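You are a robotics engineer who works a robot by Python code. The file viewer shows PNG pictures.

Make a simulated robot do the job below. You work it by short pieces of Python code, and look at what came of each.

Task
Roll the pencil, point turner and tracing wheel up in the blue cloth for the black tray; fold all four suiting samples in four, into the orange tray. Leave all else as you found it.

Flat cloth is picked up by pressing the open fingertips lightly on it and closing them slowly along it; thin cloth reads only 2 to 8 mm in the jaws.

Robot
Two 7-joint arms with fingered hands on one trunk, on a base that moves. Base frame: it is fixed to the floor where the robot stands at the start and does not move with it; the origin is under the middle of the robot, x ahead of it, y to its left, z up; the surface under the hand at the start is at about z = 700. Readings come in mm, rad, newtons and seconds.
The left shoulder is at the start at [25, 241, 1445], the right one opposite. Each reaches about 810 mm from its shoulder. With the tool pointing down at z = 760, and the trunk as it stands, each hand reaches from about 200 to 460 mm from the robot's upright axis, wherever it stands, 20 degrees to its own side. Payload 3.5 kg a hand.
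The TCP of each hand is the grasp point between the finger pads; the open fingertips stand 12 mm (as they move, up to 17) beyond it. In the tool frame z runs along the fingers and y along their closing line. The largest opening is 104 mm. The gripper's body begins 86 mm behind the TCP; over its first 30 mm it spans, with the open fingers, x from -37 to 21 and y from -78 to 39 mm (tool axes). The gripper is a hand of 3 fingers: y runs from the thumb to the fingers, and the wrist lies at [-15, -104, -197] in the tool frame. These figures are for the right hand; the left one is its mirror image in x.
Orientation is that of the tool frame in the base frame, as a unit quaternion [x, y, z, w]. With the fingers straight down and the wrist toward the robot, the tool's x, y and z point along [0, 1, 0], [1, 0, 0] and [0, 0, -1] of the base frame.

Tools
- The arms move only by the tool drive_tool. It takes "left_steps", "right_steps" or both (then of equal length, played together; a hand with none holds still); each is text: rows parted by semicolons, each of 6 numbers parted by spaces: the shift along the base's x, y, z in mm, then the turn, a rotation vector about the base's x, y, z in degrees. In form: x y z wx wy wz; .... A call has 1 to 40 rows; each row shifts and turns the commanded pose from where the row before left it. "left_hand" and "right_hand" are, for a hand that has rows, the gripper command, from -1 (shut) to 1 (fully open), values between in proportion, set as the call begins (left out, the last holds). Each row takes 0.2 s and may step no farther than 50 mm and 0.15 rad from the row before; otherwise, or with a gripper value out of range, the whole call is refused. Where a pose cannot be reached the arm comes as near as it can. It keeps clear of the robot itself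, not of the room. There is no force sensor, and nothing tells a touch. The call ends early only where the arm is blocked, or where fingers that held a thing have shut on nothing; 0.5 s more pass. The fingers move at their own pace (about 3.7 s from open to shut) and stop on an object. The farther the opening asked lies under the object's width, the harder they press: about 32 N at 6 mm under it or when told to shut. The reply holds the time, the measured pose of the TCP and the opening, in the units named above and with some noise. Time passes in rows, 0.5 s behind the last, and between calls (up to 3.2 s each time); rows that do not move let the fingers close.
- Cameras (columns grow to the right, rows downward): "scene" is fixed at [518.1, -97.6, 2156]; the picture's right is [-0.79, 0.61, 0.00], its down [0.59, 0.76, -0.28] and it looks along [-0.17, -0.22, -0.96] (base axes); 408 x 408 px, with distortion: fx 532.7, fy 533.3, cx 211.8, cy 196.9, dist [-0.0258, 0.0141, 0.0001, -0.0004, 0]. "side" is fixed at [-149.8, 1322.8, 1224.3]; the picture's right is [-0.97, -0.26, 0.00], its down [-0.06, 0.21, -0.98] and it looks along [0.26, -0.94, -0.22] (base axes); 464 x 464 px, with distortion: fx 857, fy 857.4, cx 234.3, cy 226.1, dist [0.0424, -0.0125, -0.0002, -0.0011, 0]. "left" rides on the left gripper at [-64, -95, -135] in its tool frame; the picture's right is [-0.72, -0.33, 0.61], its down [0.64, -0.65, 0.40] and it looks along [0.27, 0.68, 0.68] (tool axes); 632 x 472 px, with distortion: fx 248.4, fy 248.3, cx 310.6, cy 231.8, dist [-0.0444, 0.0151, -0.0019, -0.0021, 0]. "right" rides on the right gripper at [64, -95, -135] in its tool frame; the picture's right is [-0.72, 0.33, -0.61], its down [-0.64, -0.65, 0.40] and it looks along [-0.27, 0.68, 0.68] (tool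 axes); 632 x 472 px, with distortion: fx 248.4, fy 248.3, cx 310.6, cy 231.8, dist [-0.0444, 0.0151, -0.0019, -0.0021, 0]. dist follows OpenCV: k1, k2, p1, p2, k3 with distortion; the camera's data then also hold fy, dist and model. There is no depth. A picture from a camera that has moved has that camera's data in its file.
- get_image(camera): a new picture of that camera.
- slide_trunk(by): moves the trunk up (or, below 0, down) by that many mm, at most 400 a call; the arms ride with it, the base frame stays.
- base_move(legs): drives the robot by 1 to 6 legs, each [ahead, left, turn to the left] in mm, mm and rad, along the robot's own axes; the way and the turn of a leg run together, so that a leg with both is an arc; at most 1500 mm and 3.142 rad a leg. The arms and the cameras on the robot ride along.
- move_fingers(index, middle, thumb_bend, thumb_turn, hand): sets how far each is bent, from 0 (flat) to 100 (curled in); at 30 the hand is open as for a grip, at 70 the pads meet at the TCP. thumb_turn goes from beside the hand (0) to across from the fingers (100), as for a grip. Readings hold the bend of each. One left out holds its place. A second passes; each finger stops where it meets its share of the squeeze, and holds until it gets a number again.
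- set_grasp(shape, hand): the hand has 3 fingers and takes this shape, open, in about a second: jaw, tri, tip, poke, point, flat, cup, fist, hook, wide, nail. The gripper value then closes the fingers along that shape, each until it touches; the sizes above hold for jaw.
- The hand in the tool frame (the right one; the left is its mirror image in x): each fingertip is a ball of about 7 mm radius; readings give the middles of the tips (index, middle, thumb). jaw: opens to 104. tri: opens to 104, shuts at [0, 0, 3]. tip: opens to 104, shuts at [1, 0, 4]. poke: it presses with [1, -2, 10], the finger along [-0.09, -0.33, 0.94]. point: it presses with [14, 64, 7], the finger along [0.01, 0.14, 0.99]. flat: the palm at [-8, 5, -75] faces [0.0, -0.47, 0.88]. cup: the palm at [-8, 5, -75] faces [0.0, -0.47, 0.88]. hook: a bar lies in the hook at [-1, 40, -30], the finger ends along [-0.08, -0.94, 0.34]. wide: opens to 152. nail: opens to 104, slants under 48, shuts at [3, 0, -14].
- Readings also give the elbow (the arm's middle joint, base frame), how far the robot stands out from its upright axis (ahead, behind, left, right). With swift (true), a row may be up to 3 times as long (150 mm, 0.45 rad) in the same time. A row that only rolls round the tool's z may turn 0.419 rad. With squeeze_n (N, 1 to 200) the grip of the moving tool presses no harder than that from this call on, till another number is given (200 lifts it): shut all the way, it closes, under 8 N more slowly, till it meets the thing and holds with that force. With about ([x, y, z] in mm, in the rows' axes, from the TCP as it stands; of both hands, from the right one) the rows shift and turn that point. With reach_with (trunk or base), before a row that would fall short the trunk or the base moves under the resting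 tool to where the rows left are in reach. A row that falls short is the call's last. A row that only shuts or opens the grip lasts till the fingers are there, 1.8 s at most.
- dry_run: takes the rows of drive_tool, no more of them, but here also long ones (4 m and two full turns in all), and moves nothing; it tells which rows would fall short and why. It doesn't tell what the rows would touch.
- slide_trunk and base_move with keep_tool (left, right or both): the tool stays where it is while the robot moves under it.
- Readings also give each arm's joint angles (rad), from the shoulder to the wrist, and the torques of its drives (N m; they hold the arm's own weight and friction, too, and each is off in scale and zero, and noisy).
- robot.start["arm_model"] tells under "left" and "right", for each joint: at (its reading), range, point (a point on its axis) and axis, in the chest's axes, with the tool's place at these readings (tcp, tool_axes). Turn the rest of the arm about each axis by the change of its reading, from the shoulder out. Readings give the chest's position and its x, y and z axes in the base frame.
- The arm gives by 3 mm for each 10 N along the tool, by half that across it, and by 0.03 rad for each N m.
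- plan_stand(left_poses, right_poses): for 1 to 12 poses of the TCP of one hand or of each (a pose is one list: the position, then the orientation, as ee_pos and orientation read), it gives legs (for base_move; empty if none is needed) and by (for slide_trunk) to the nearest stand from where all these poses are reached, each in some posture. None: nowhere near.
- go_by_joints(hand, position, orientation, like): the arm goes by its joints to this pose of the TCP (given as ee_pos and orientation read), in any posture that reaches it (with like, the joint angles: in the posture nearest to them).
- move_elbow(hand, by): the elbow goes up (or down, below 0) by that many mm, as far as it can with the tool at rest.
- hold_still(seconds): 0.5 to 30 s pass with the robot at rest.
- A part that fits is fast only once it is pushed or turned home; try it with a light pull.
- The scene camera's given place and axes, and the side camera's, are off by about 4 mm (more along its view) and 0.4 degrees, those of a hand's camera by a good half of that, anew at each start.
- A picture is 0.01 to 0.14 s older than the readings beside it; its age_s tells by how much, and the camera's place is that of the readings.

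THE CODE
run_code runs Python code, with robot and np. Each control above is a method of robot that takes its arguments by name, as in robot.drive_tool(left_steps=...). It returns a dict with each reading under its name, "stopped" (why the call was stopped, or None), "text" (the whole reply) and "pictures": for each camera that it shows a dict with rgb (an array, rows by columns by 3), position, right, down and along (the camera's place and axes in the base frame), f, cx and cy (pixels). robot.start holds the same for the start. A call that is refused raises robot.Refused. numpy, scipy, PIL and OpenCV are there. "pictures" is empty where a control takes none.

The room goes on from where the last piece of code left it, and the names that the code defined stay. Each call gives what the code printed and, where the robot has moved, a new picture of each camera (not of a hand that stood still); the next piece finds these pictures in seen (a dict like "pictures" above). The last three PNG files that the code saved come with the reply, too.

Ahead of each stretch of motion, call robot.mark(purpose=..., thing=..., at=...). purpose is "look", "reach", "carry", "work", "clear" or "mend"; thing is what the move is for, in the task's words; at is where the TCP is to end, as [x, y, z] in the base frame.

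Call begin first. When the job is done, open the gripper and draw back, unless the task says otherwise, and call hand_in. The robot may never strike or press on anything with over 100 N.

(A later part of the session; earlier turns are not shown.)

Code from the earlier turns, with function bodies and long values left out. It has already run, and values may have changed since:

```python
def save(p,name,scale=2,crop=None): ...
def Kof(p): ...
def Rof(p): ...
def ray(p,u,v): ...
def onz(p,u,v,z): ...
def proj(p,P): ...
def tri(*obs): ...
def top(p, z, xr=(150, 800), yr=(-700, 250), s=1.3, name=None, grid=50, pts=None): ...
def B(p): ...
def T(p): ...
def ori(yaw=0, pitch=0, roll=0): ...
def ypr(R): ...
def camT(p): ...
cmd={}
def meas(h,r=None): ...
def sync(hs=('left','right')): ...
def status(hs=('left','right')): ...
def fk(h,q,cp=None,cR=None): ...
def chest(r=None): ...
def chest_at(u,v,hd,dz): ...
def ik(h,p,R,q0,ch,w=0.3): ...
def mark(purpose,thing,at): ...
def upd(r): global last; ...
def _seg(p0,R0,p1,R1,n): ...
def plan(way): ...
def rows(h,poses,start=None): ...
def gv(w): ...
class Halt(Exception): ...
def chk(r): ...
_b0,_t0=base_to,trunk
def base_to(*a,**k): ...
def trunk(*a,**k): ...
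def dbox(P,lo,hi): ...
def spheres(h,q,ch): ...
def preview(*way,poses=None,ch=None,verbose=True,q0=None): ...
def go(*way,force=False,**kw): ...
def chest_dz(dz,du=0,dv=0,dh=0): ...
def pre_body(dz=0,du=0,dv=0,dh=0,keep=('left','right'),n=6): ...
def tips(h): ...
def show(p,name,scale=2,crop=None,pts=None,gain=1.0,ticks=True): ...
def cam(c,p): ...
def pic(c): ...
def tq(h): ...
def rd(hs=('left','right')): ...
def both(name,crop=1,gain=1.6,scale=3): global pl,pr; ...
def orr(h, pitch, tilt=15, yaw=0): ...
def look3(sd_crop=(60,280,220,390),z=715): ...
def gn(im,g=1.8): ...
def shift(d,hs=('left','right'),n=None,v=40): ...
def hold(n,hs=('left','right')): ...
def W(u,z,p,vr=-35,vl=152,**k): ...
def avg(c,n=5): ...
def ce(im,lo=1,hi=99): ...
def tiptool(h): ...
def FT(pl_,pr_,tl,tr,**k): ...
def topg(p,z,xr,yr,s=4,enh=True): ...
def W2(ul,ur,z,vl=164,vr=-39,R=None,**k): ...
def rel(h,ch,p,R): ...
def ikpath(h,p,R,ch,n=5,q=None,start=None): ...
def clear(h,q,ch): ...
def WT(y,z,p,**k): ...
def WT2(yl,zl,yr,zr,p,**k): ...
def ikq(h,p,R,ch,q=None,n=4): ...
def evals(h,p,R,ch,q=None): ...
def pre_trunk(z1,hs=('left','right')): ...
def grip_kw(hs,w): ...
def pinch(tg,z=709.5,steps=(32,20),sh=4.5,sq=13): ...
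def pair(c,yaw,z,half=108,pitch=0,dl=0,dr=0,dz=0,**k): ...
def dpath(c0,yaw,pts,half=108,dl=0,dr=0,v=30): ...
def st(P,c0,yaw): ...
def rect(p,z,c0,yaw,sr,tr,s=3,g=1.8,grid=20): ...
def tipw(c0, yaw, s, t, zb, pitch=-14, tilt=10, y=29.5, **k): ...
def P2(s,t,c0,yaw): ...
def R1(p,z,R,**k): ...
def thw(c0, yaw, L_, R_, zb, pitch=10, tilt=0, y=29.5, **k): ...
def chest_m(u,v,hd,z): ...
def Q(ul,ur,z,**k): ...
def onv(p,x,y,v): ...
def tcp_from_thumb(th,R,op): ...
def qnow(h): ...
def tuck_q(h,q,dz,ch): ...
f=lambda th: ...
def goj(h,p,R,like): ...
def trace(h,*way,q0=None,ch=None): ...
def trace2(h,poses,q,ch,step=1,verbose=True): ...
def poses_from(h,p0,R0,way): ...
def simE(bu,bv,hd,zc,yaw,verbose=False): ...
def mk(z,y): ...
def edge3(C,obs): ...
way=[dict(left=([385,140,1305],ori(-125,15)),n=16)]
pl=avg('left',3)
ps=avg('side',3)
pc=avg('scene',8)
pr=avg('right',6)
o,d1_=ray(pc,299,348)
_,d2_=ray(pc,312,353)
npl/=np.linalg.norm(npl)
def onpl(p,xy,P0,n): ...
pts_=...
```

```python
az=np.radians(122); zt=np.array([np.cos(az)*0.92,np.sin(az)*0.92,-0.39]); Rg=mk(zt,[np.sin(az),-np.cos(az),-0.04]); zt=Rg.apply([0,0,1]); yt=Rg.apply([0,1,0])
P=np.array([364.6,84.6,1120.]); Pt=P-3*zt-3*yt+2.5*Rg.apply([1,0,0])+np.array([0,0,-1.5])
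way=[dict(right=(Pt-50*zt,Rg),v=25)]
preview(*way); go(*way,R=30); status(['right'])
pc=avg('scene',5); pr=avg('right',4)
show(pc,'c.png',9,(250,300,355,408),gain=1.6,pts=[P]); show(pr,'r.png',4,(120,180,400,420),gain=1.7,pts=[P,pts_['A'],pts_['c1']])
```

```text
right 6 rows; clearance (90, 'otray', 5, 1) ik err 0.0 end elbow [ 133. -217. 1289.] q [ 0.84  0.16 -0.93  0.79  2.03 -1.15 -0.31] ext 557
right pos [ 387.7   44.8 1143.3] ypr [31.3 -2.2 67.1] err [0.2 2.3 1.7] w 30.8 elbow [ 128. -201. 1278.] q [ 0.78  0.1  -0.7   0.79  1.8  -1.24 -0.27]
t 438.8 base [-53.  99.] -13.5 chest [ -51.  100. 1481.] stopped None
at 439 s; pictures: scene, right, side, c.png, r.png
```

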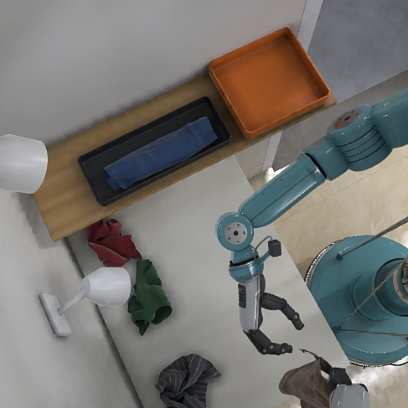

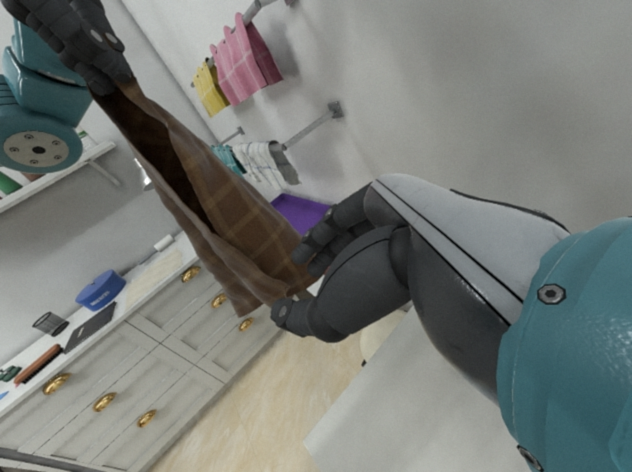

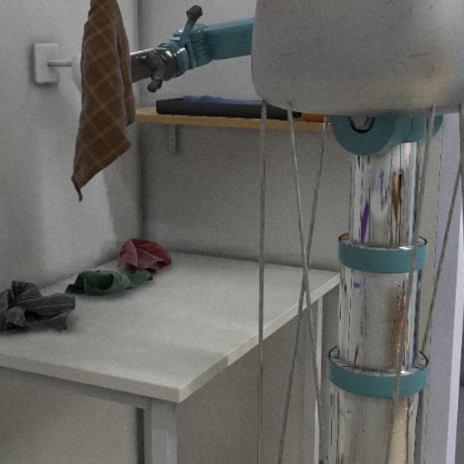

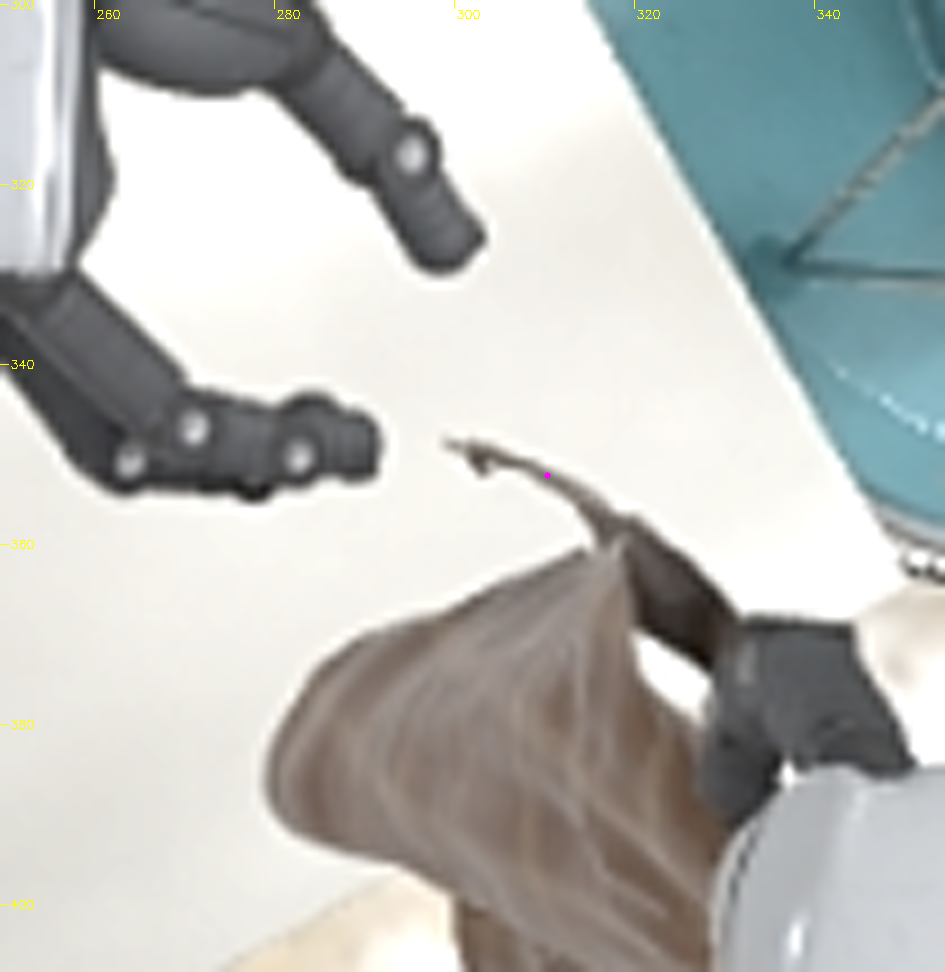

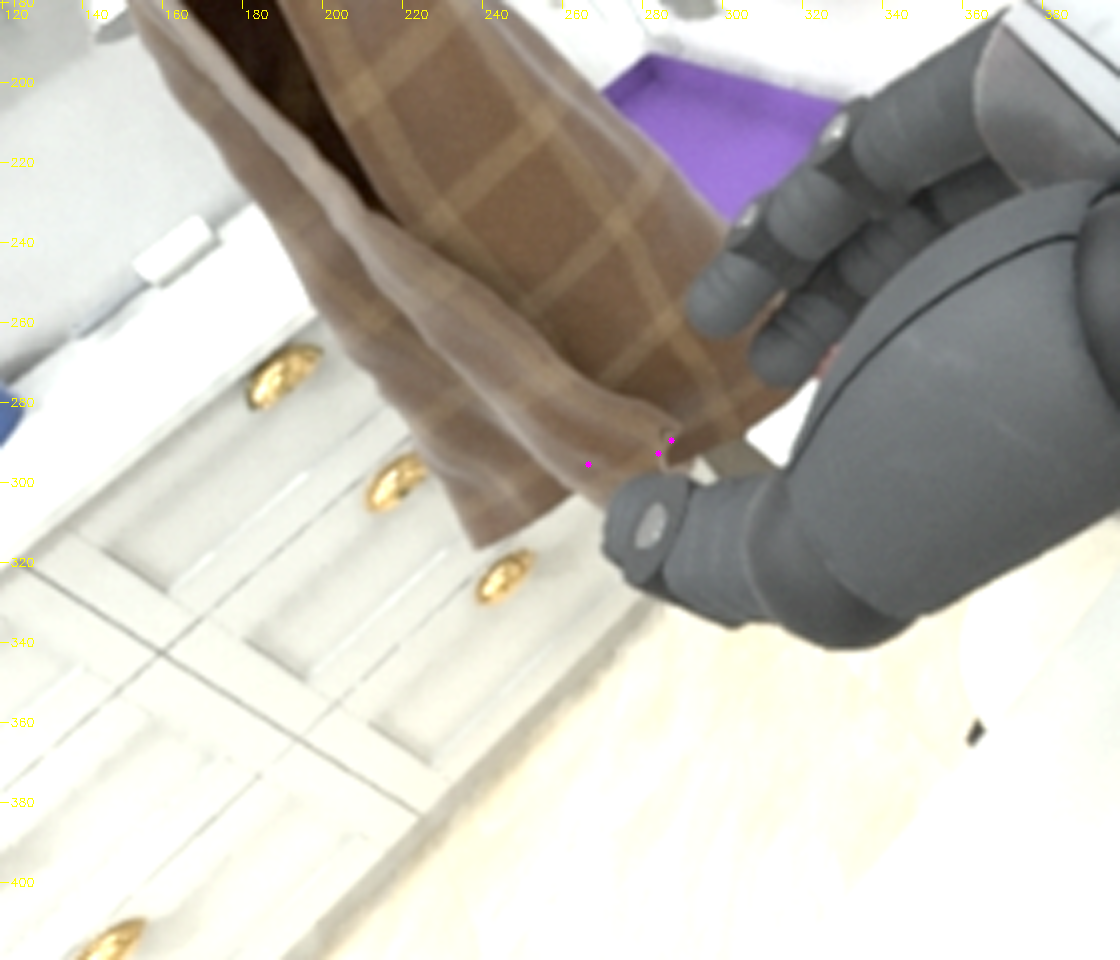

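```python
go(dict(right=(Pt-32*zt+6*yt,Rg),n=2),dict(right=(Pt+4*yt,Rg),n=3))
pc=avg('scene',3); pr=avg('right',3)
show(pc,'c.png',9,(250,300,355,408),gain=1.6); show(pr,'r0.png',4,(170,180,400,380),gain=1.7)
go(dict(right=(Pt+2*yt,Rg),n=7),R=0,squeeze_n=13)
pr=avg('right',3); show(pr,'r.png',4,(170,180,400,380),gain=1.7); print(np.round(tiptool('right'),1))
```

```text
[[ 6.   1.4  3.9]
 [-9.4 -0.5  3.6]
 [-1.3 -9.1  3.8]]
at 444 s; pictures: scene, right, side, c.png, r0.png, r.png
```

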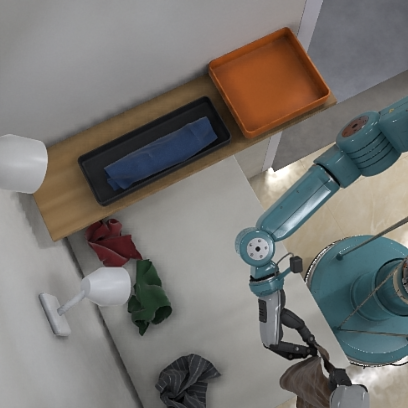

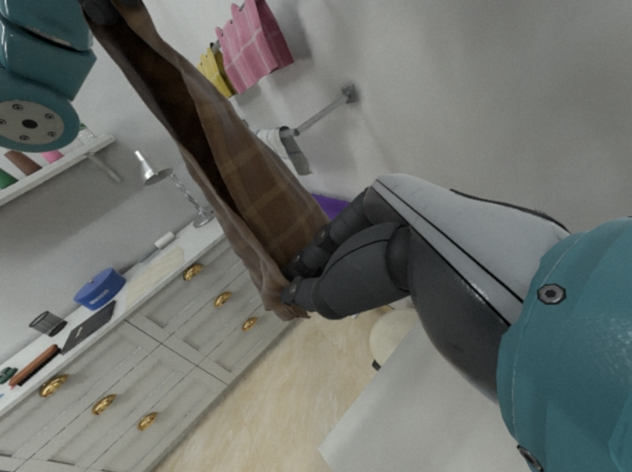

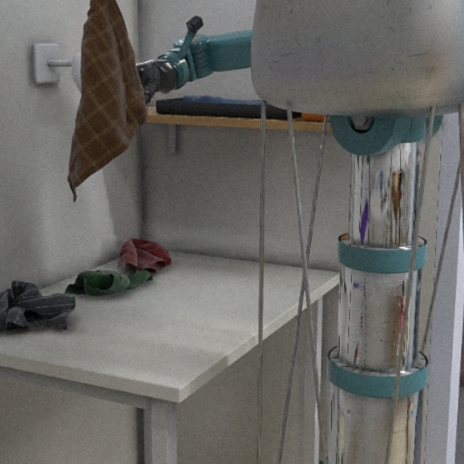

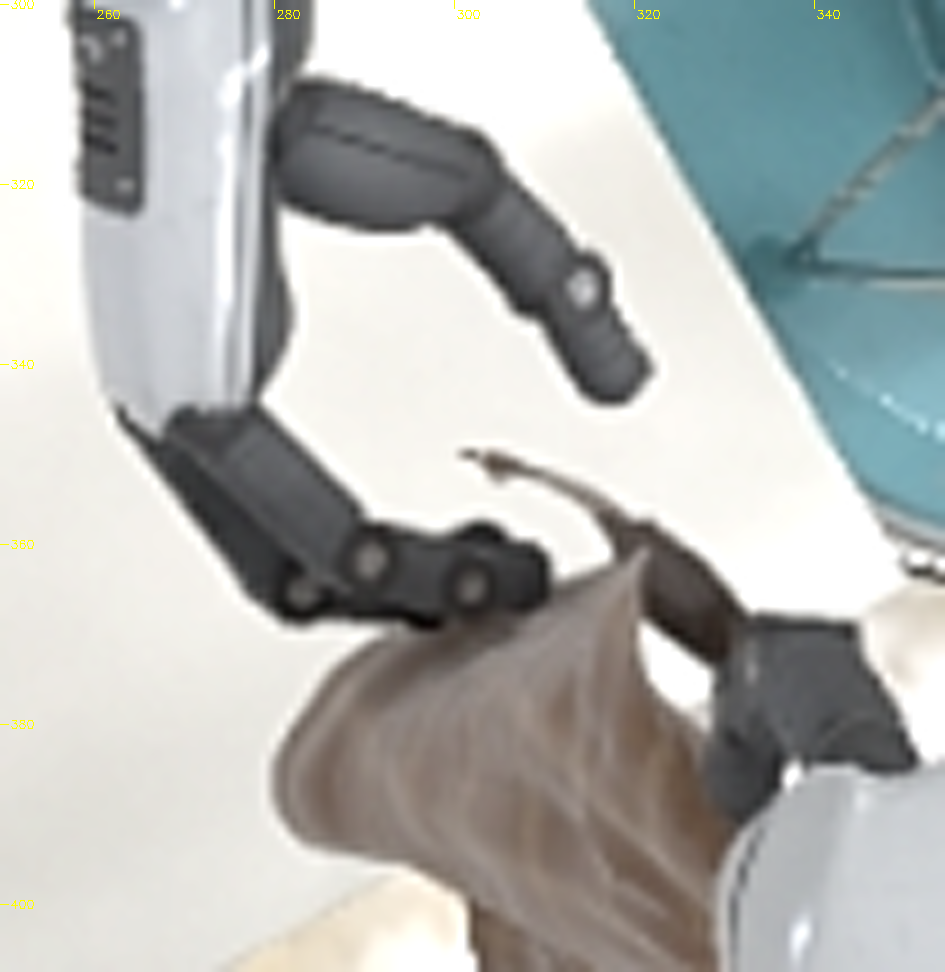

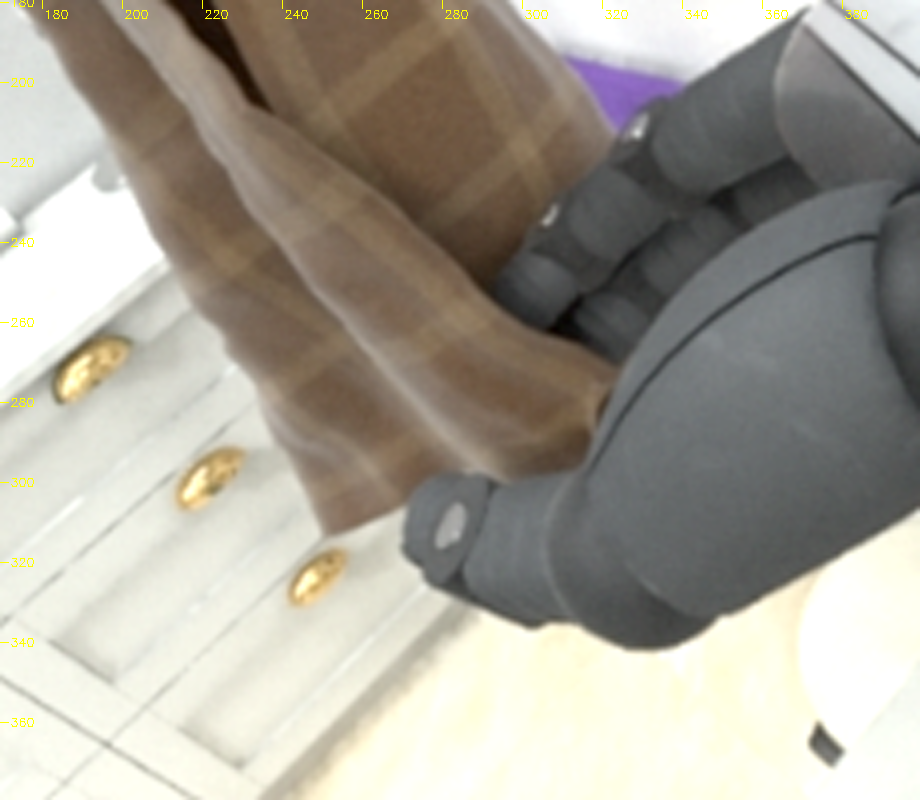

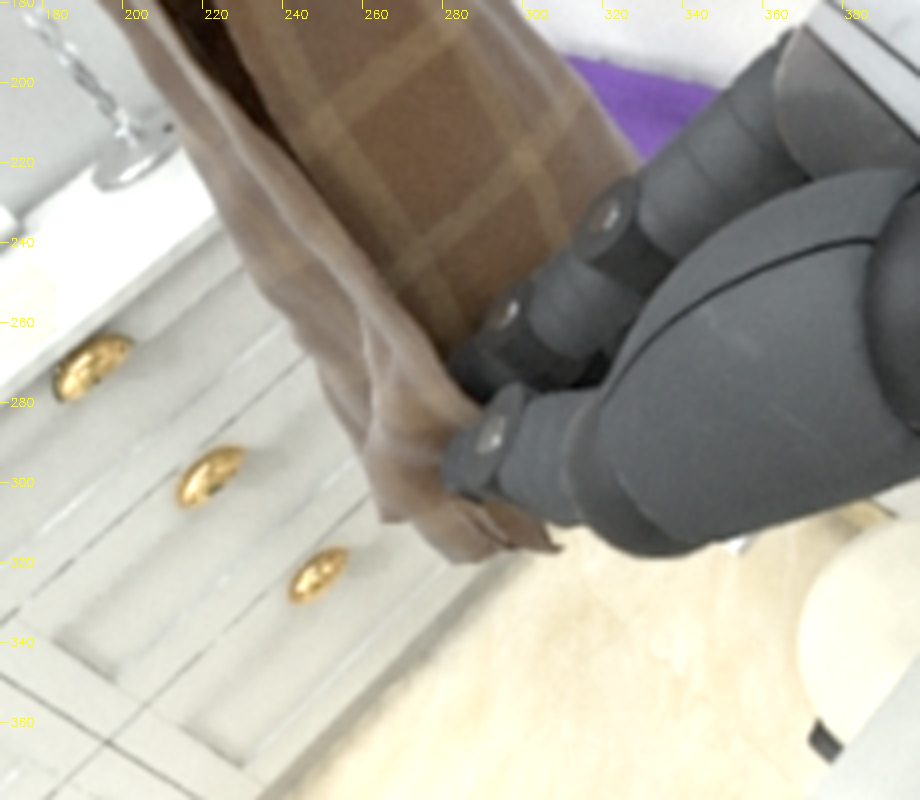

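```python
mark('carry','brown suiting sample (spread it)',(440,0,1250))
way=[dict(left=([405,175,1290],orr('left',12,5,-70)),right=([395,30,1165],orr('right',5,42,15)),v=20),dict(left=([440,205,1252],orr('left',5,8,0)),right=([440,0,1252],orr('right',5,8,0)),v=20)]
preview(*way); go(*way); upd(robot.hold_still(seconds=1.5)); status()
pc=avg('scene',3); pr=avg('right',3); pl=avg('left',3); ps=avg('side',3)
show(pl,'l.png',2,gain=1.6); show(pr,'r.png',2,gain=1.6); show(ps,'s.png',5,(0,0,220,230),gain=1.7)
```

```text
left 18 rows; clearance (227, 'wall', 11, 0) ik err 0.0 end elbow [ 224.  477. 1308.] q [ 0.65  0.74 -0.62  2.22  0.48 -1.68  1.11] ext 310
right 18 rows; clearance (110, 'otray', 5, 7) ik err 0.0 end elbow [ 142. -209. 1297.] q [ 0.86  0.12 -0.81  1.73  0.37 -1.54  0.75] ext 421
left pos [ 440.3  204.7 1253.8] ypr [ 0.2  5.1 -7.9] err [ 0.3 -0.3  1.8] w 0.0 elbow [ 221.  468. 1297.] q [ 0.62  0.69 -0.57  2.22  0.45 -1.71  1.06]
right pos [4.4070e+02 7.0000e-01 1.2536e+03] ypr [-0.2  5.1  8. ] err [0.7 0.7 1.6] w 0.0 elbow [ 156. -245. 1336.] q [ 1.03  0.24 -1.03  1.72  0.52 -1.45  0.95]
t 450.2 base [-53.  99.] -13.5 chest [ -52.  100. 1480.] stopped None
at 450 s; pictures: scene, right, left, side, l.png, r.png, s.png
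```

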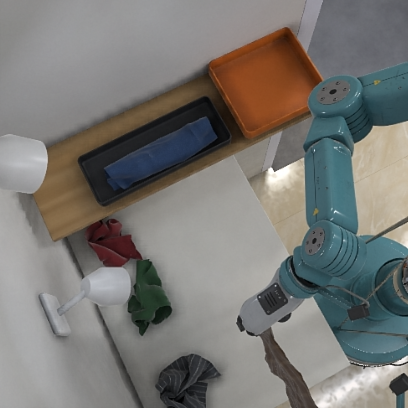

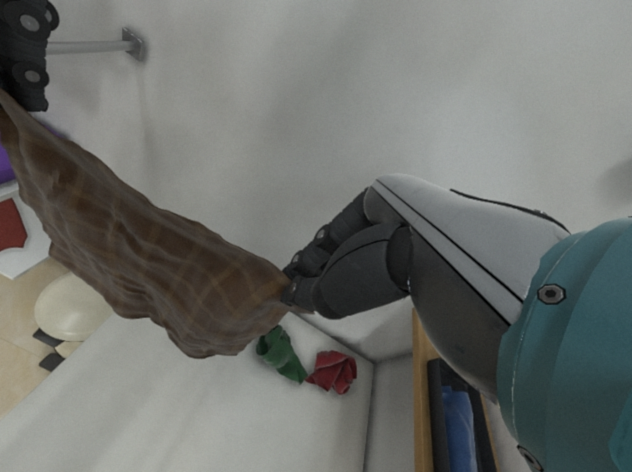

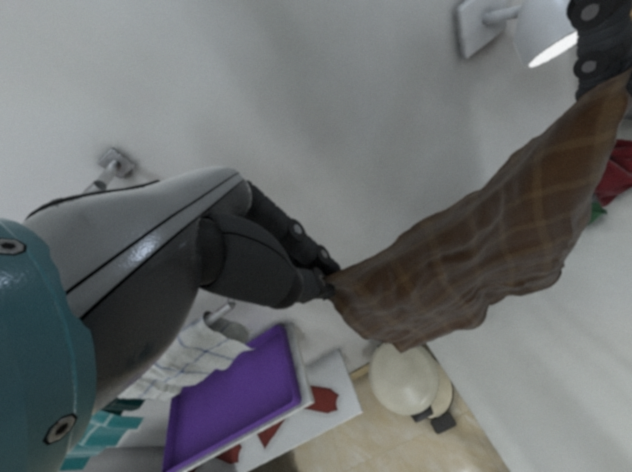

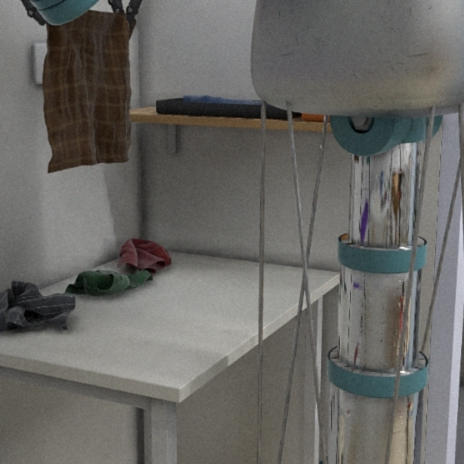

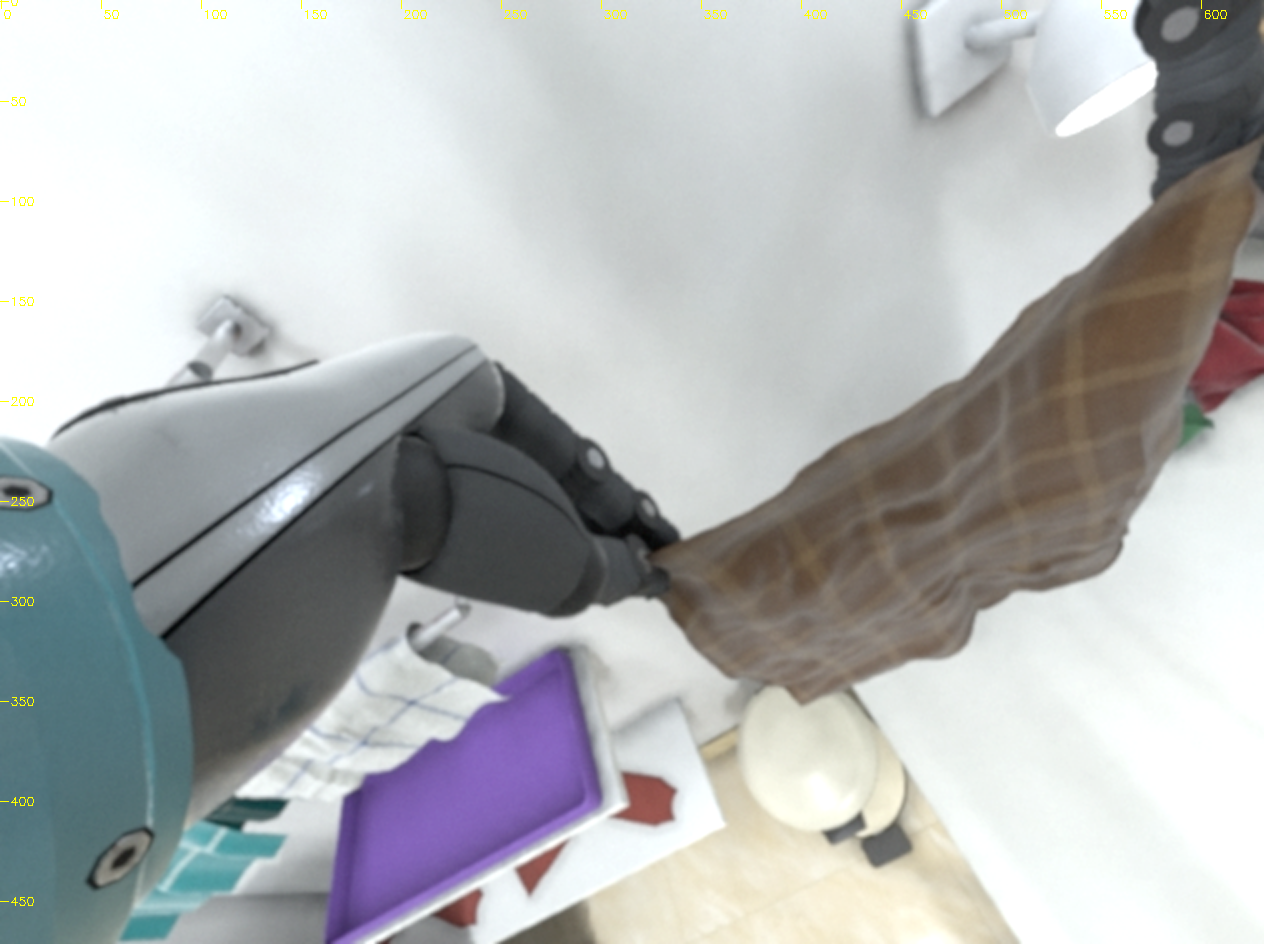

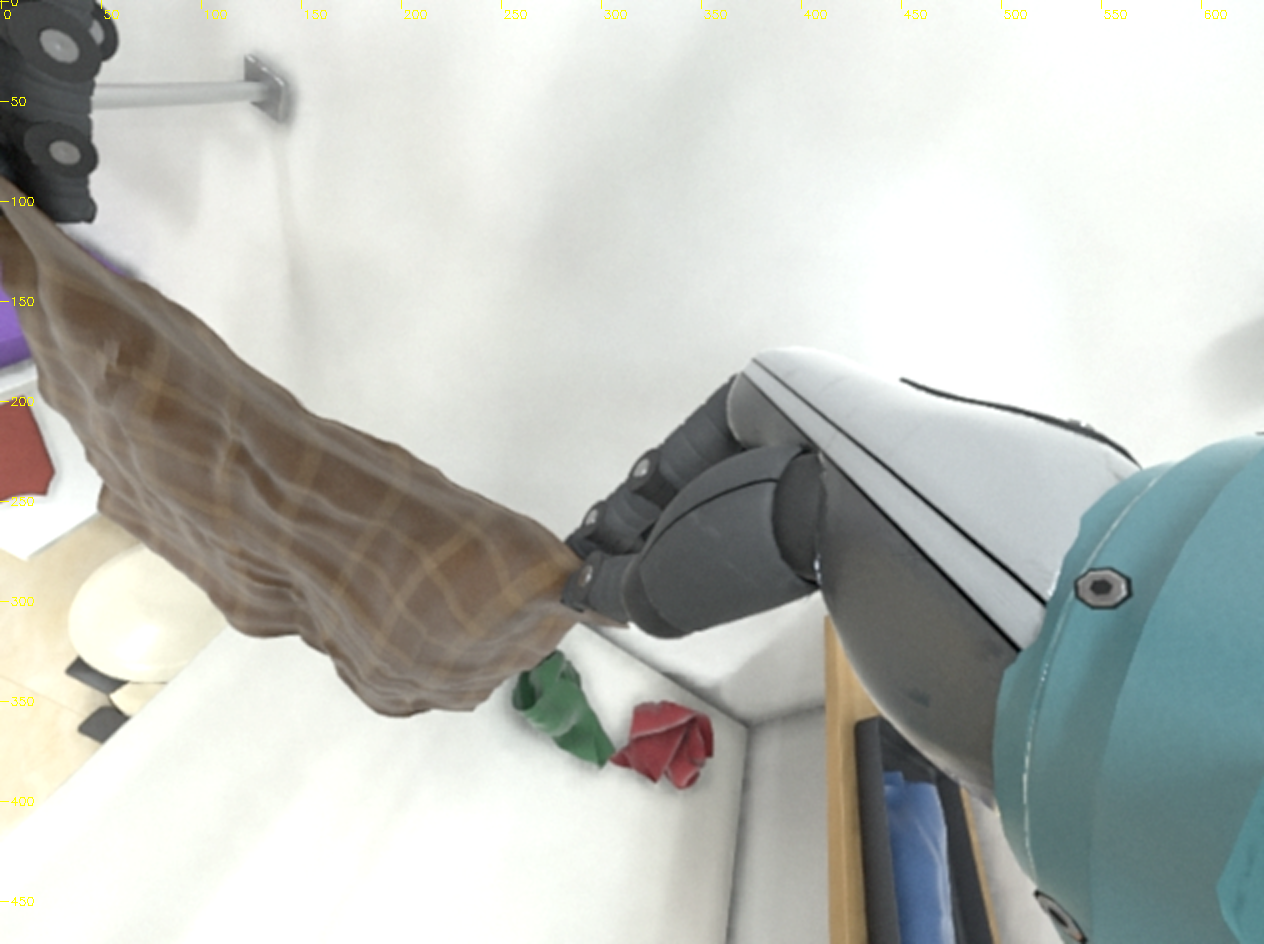

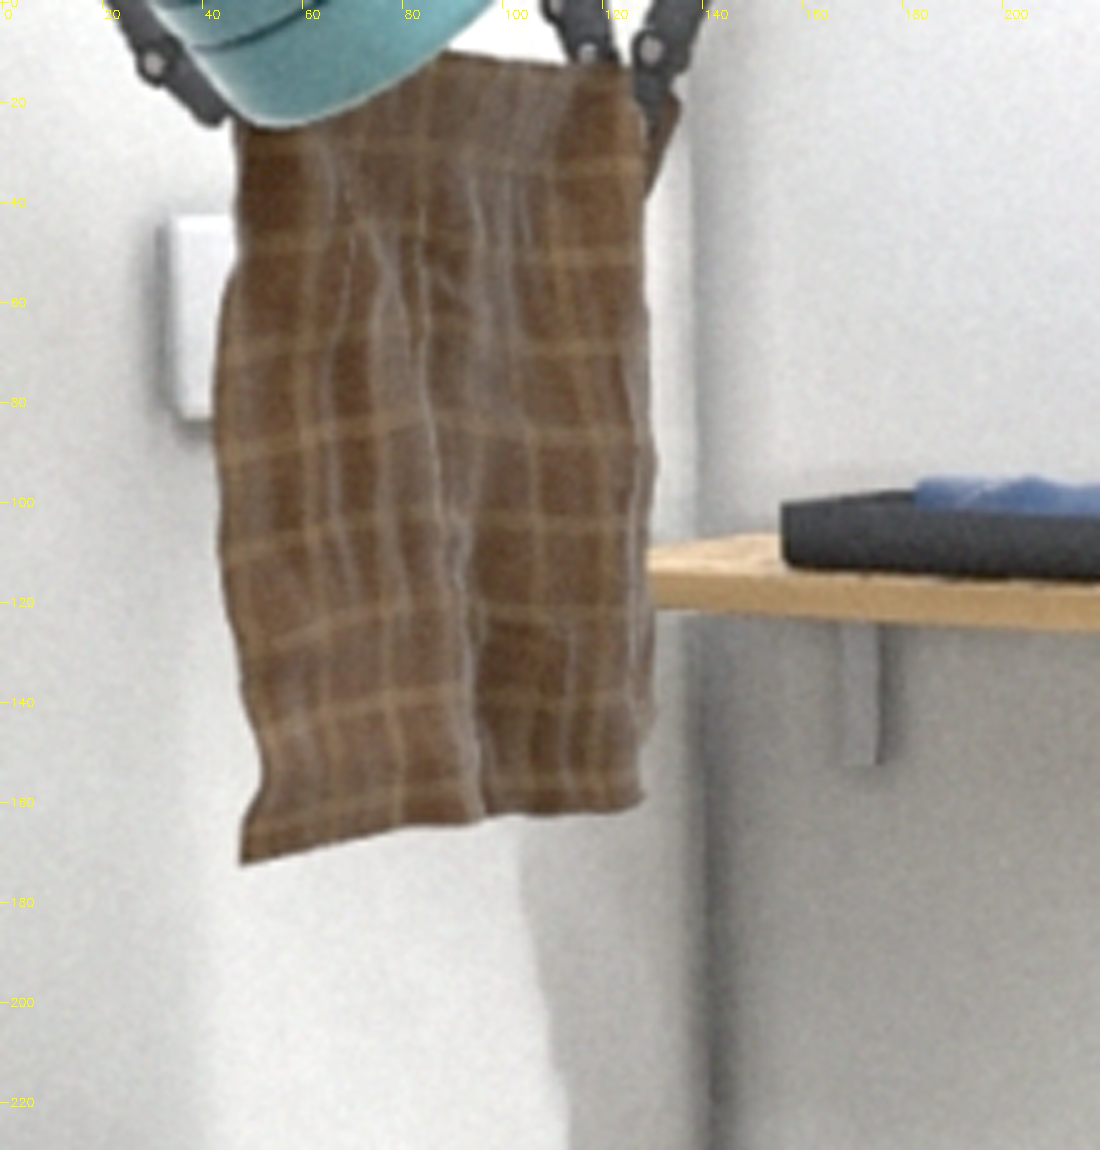

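```python
pre_trunk(1215)
def two(u,z,p,vl=209,vr=-7,t=8,ul=0,ur=0,**k): return dict(left=([u+ul,vl,z],orr('left',p,t,0)),right=([u+ur,vr,z],orr('right',p,t,0)),**k)
drape=[(470,950,5),(455,925,10),(410,900,15),(340,870,20),(285,838,22),(272,802,15),(300,797,3),(335,780,-10),(368,757,-20),(390,738,-26)]
ch1=chest_m(-53,99,-13.5,1215)
for h in ('left','right'):
    p0,R0_=cmd[h]; p0=p0+np.array([0,0,-265]); q=ik(h,p0,R0_,qnow(h),ch1)[0]
    old=dict(cmd); 
    for hh in cmd: cmd[hh]=(old[hh][0]+np.array([0,0,-265]),old[hh][1])
    try: po=plan([two(*d,v=30) for d in drape])[h]
    finally: cmd.update(old)
    trace2(h,po,q,ch1,2)
```

```text
left (1436, (285, 'wall', 14), [223.0, 471.0, 1254.0]) (1215, (285, 'wall', 14), [242.0, 472.0, 1022.0])
right (1215, (27, 'shelf', 5), [183.0, -253.0, 1047.0]) (1215, (27, 'shelf', 5), [183.0, -253.0, 1047.0])
[455. 207. 968.] el [ 234.  471. 1014.] (270, 'wall', 14) [ 0.59  0.72 -0.5   2.32  0.41 -1.7   1.06] e 0.0
[455. 209. 925.] el [ 201.  487. 1002.] (278, 'wall', 14) [ 0.44  0.76 -0.56  2.31  0.21 -1.5   1.1 ] e 0.0
[410. 209. 900.] el [ 170.  511. 1004.] (257, 'table', 14) [ 0.29  0.84 -0.71  2.43 -0.06 -1.44  1.28] e 0.0
[363. 209. 880.] el [ 143.  523. 1004.] (236, 'table', 14) [ 0.17  0.88 -0.86  2.5  -0.35 -1.43  1.41] e 0.0
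[322. 209. 859.] el [ 117.  529. 1001.] (215, 'table', 14) [ 0.06  0.88 -1.    2.5  -0.62 -1.43  1.51] e 0.0
[285. 209. 838.] el [ 96. 530. 998.] (193, 'table', 14) [-0.02  0.87 -1.12  2.46 -0.83 -1.43  1.6 ] e 0.0
[272. 209. 802.] el [ 96. 528. 996.] (160, 'table', 14) [-0.02  0.86 -1.11  2.4  -0.7  -1.39  1.63] e 0.0
[300. 209. 797.] el [ 133.  526. 1003.] (155, 'table', 14) [ 0.14  0.88 -0.99  2.39 -0.23 -1.39  1.53] e 0.0
[335. 209. 780.] el [ 174.  515. 1010.] (135, 'table', 14) [ 0.33  0.88 -0.93  2.23  0.23 -1.34  1.41] e 0.0
[368. 209. 757.] el [ 206.  496. 1012.] (107, 'table', 14) [ 0.49  0.83 -0.94  1.98  0.54 -1.29  1.26] e 0.0
[390. 209. 738.] el [ 225.  478. 1012.] (84, 'table', 14) [ 0.59  0.77 -0.97  1.77  0.7  -1.25  1.14] e 0.0
[455.  -4. 968.] el [ 180. -252. 1042.] (28, 'shelf', 5) [ 1.03  0.23 -1.    1.83  0.44 -1.5   0.95] e 0.0
[455.  -7. 925.] el [ 153. -259. 1014.] (24, 'shelf', 5) [ 0.91  0.28 -1.05  1.84  0.28 -1.35  0.97] e 0.0
[410.  -7. 900.] el [ 116. -281.  995.] (13, 'shelf', 5) [ 0.8   0.39 -1.15  2.02  0.08 -1.31  1.1 ] e 0.0
[363.  -7. 880.] el [  80. -296.  980.] (11, 'shelf', 5) [ 0.69  0.47 -1.24  2.15 -0.12 -1.31  1.2 ] e 0.0
[322.  -7. 859.] el [  46. -305.  970.] (13, 'shelf', 5) [ 0.58  0.53 -1.33  2.22 -0.32 -1.29  1.28] e 0.0
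[285.  -7. 838.] el [  17. -311.  965.] (16, 'shelf', 5) [ 0.49  0.58 -1.41  2.25 -0.49 -1.27  1.36] e 0.0
[272.  -7. 802.] el [  16. -309.  963.] (18, 'shelf', 5) [ 0.49  0.57 -1.41  2.18 -0.39 -1.25  1.36] e 0.0
[300.  -7. 797.] el [  59. -298.  971.] (16, 'shelf', 5) [ 0.62  0.5  -1.32  2.09  0.01 -1.31  1.24] e 0.0
[335.  -7. 780.] el [ 108. -281.  989.] (16, 'shelf', 5) [ 0.78  0.4  -1.28  1.84  0.38 -1.31  1.13] e 0.0
[368.  -7. 757.] el [ 146. -253. 1004.] (34, 'shelf', 5) [ 0.89  0.27 -1.28  1.5   0.64 -1.26  0.99] e 0.0
[390.  -7. 738.] el [ 168. -222. 1013.] (61, 'shelf', 5) [ 0.94  0.16 -1.28  1.22  0.77 -1.22  0.85] e 0.0
at 450 s; pictures: none, as the robot has not moved
```

```python
mark('carry','brown suiting sample',(470,100,950))
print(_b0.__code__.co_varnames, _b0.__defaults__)
base_to(-85,140,-13.5)
status(); pre_trunk(1215)
```

```text
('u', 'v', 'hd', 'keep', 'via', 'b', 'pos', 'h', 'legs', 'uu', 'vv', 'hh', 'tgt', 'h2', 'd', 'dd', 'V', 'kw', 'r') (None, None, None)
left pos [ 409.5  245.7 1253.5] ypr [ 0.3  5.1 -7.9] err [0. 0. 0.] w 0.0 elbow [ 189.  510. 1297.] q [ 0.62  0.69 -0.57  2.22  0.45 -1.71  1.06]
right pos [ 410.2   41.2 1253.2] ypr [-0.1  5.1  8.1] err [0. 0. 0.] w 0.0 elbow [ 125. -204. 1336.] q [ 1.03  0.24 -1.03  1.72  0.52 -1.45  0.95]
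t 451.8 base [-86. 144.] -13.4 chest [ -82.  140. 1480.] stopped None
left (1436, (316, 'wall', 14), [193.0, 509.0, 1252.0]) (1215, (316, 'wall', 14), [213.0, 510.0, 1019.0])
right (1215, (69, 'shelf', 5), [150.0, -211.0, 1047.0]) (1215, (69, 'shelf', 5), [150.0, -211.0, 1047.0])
at 452 s; pictures: scene, right, left, side
```

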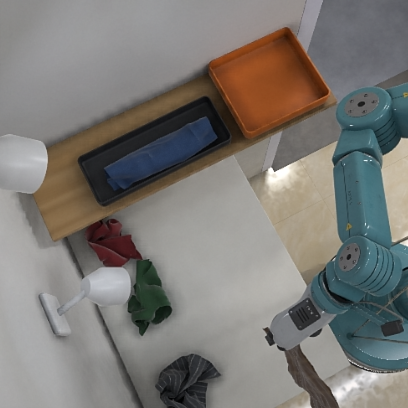

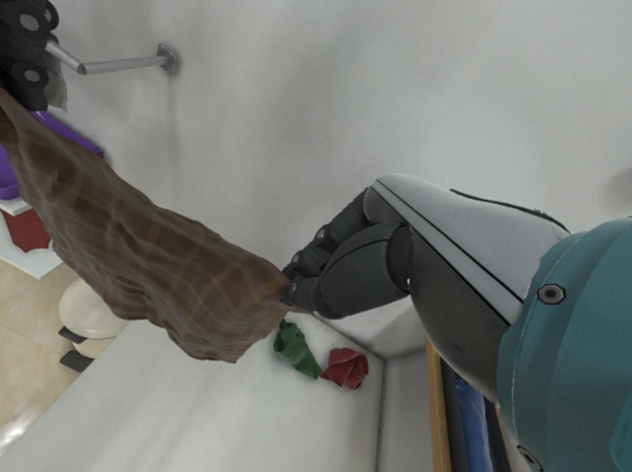

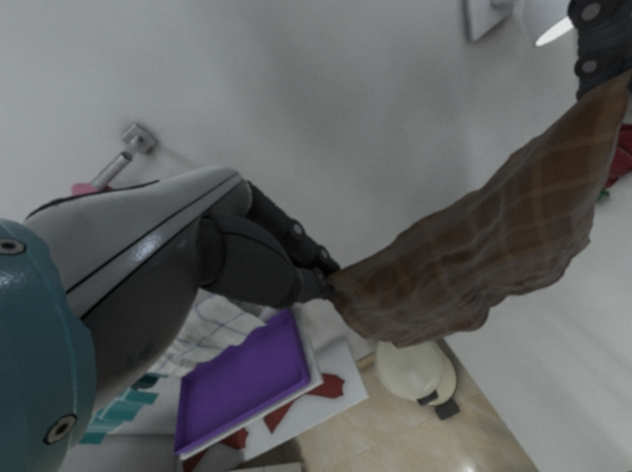

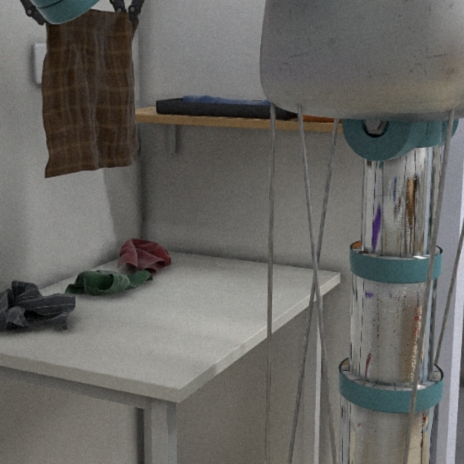

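```python
trunk(-280); status()
go(two(465,965,5,vl=211,vr=-4,v=15)); upd(robot.hold_still(seconds=1)); status()
pc=avg('scene',3); pr=avg('right',3); pl=avg('left',3); ps=avg('side',3)
show(pl,'l.png',3,(280,30,632,400),gain=1.6); show(pr,'r.png',3,(0,50,350,400),gain=1.6); show(ps,'s.png',5,(0,150,200,380),gain=1.7)
```

```text
left pos [409.  246.8 974.9] ypr [ 0.1  5.3 -8. ] err [0. 0. 0.] w 0.0 elbow [197. 473. 968.] q [ 0.55  0.55 -0.36  2.4   0.33 -1.88  0.9 ]
right pos [409.2  42.8 974.4] ypr [-0.1  5.1  8. ] err [0. 0. 0.] w 0.0 elbow [ 136. -164.  990.] q [ 0.88  0.09 -0.78  1.91  0.28 -1.68  0.75]
t 457.6 base [-86. 145.] -13.4 chest [ -40.  131. 1201.] stopped None
left pos [464.5 210.8 964. ] ypr [ 0.1  5.  -7.8] err [-0.5 -0.2 -1. ] w 0.0 elbow [225. 438. 974.] q [ 0.68  0.45 -0.45  2.14  0.26 -1.77  0.86]
right pos [464.8  -3.7 964.3] ypr [-0.1  5.1  8. ] err [-0.2  0.3 -0.7] w 0.0 elbow [ 150. -203. 1020.] q [ 1.    0.2  -0.8   1.7   0.44 -1.47  0.72]
t 460.3 base [-86. 145.] -13.4 chest [ -40.  131. 1200.] stopped None
at 461 s; pictures: scene, right, left, side, l.png, r.png, s.png
```

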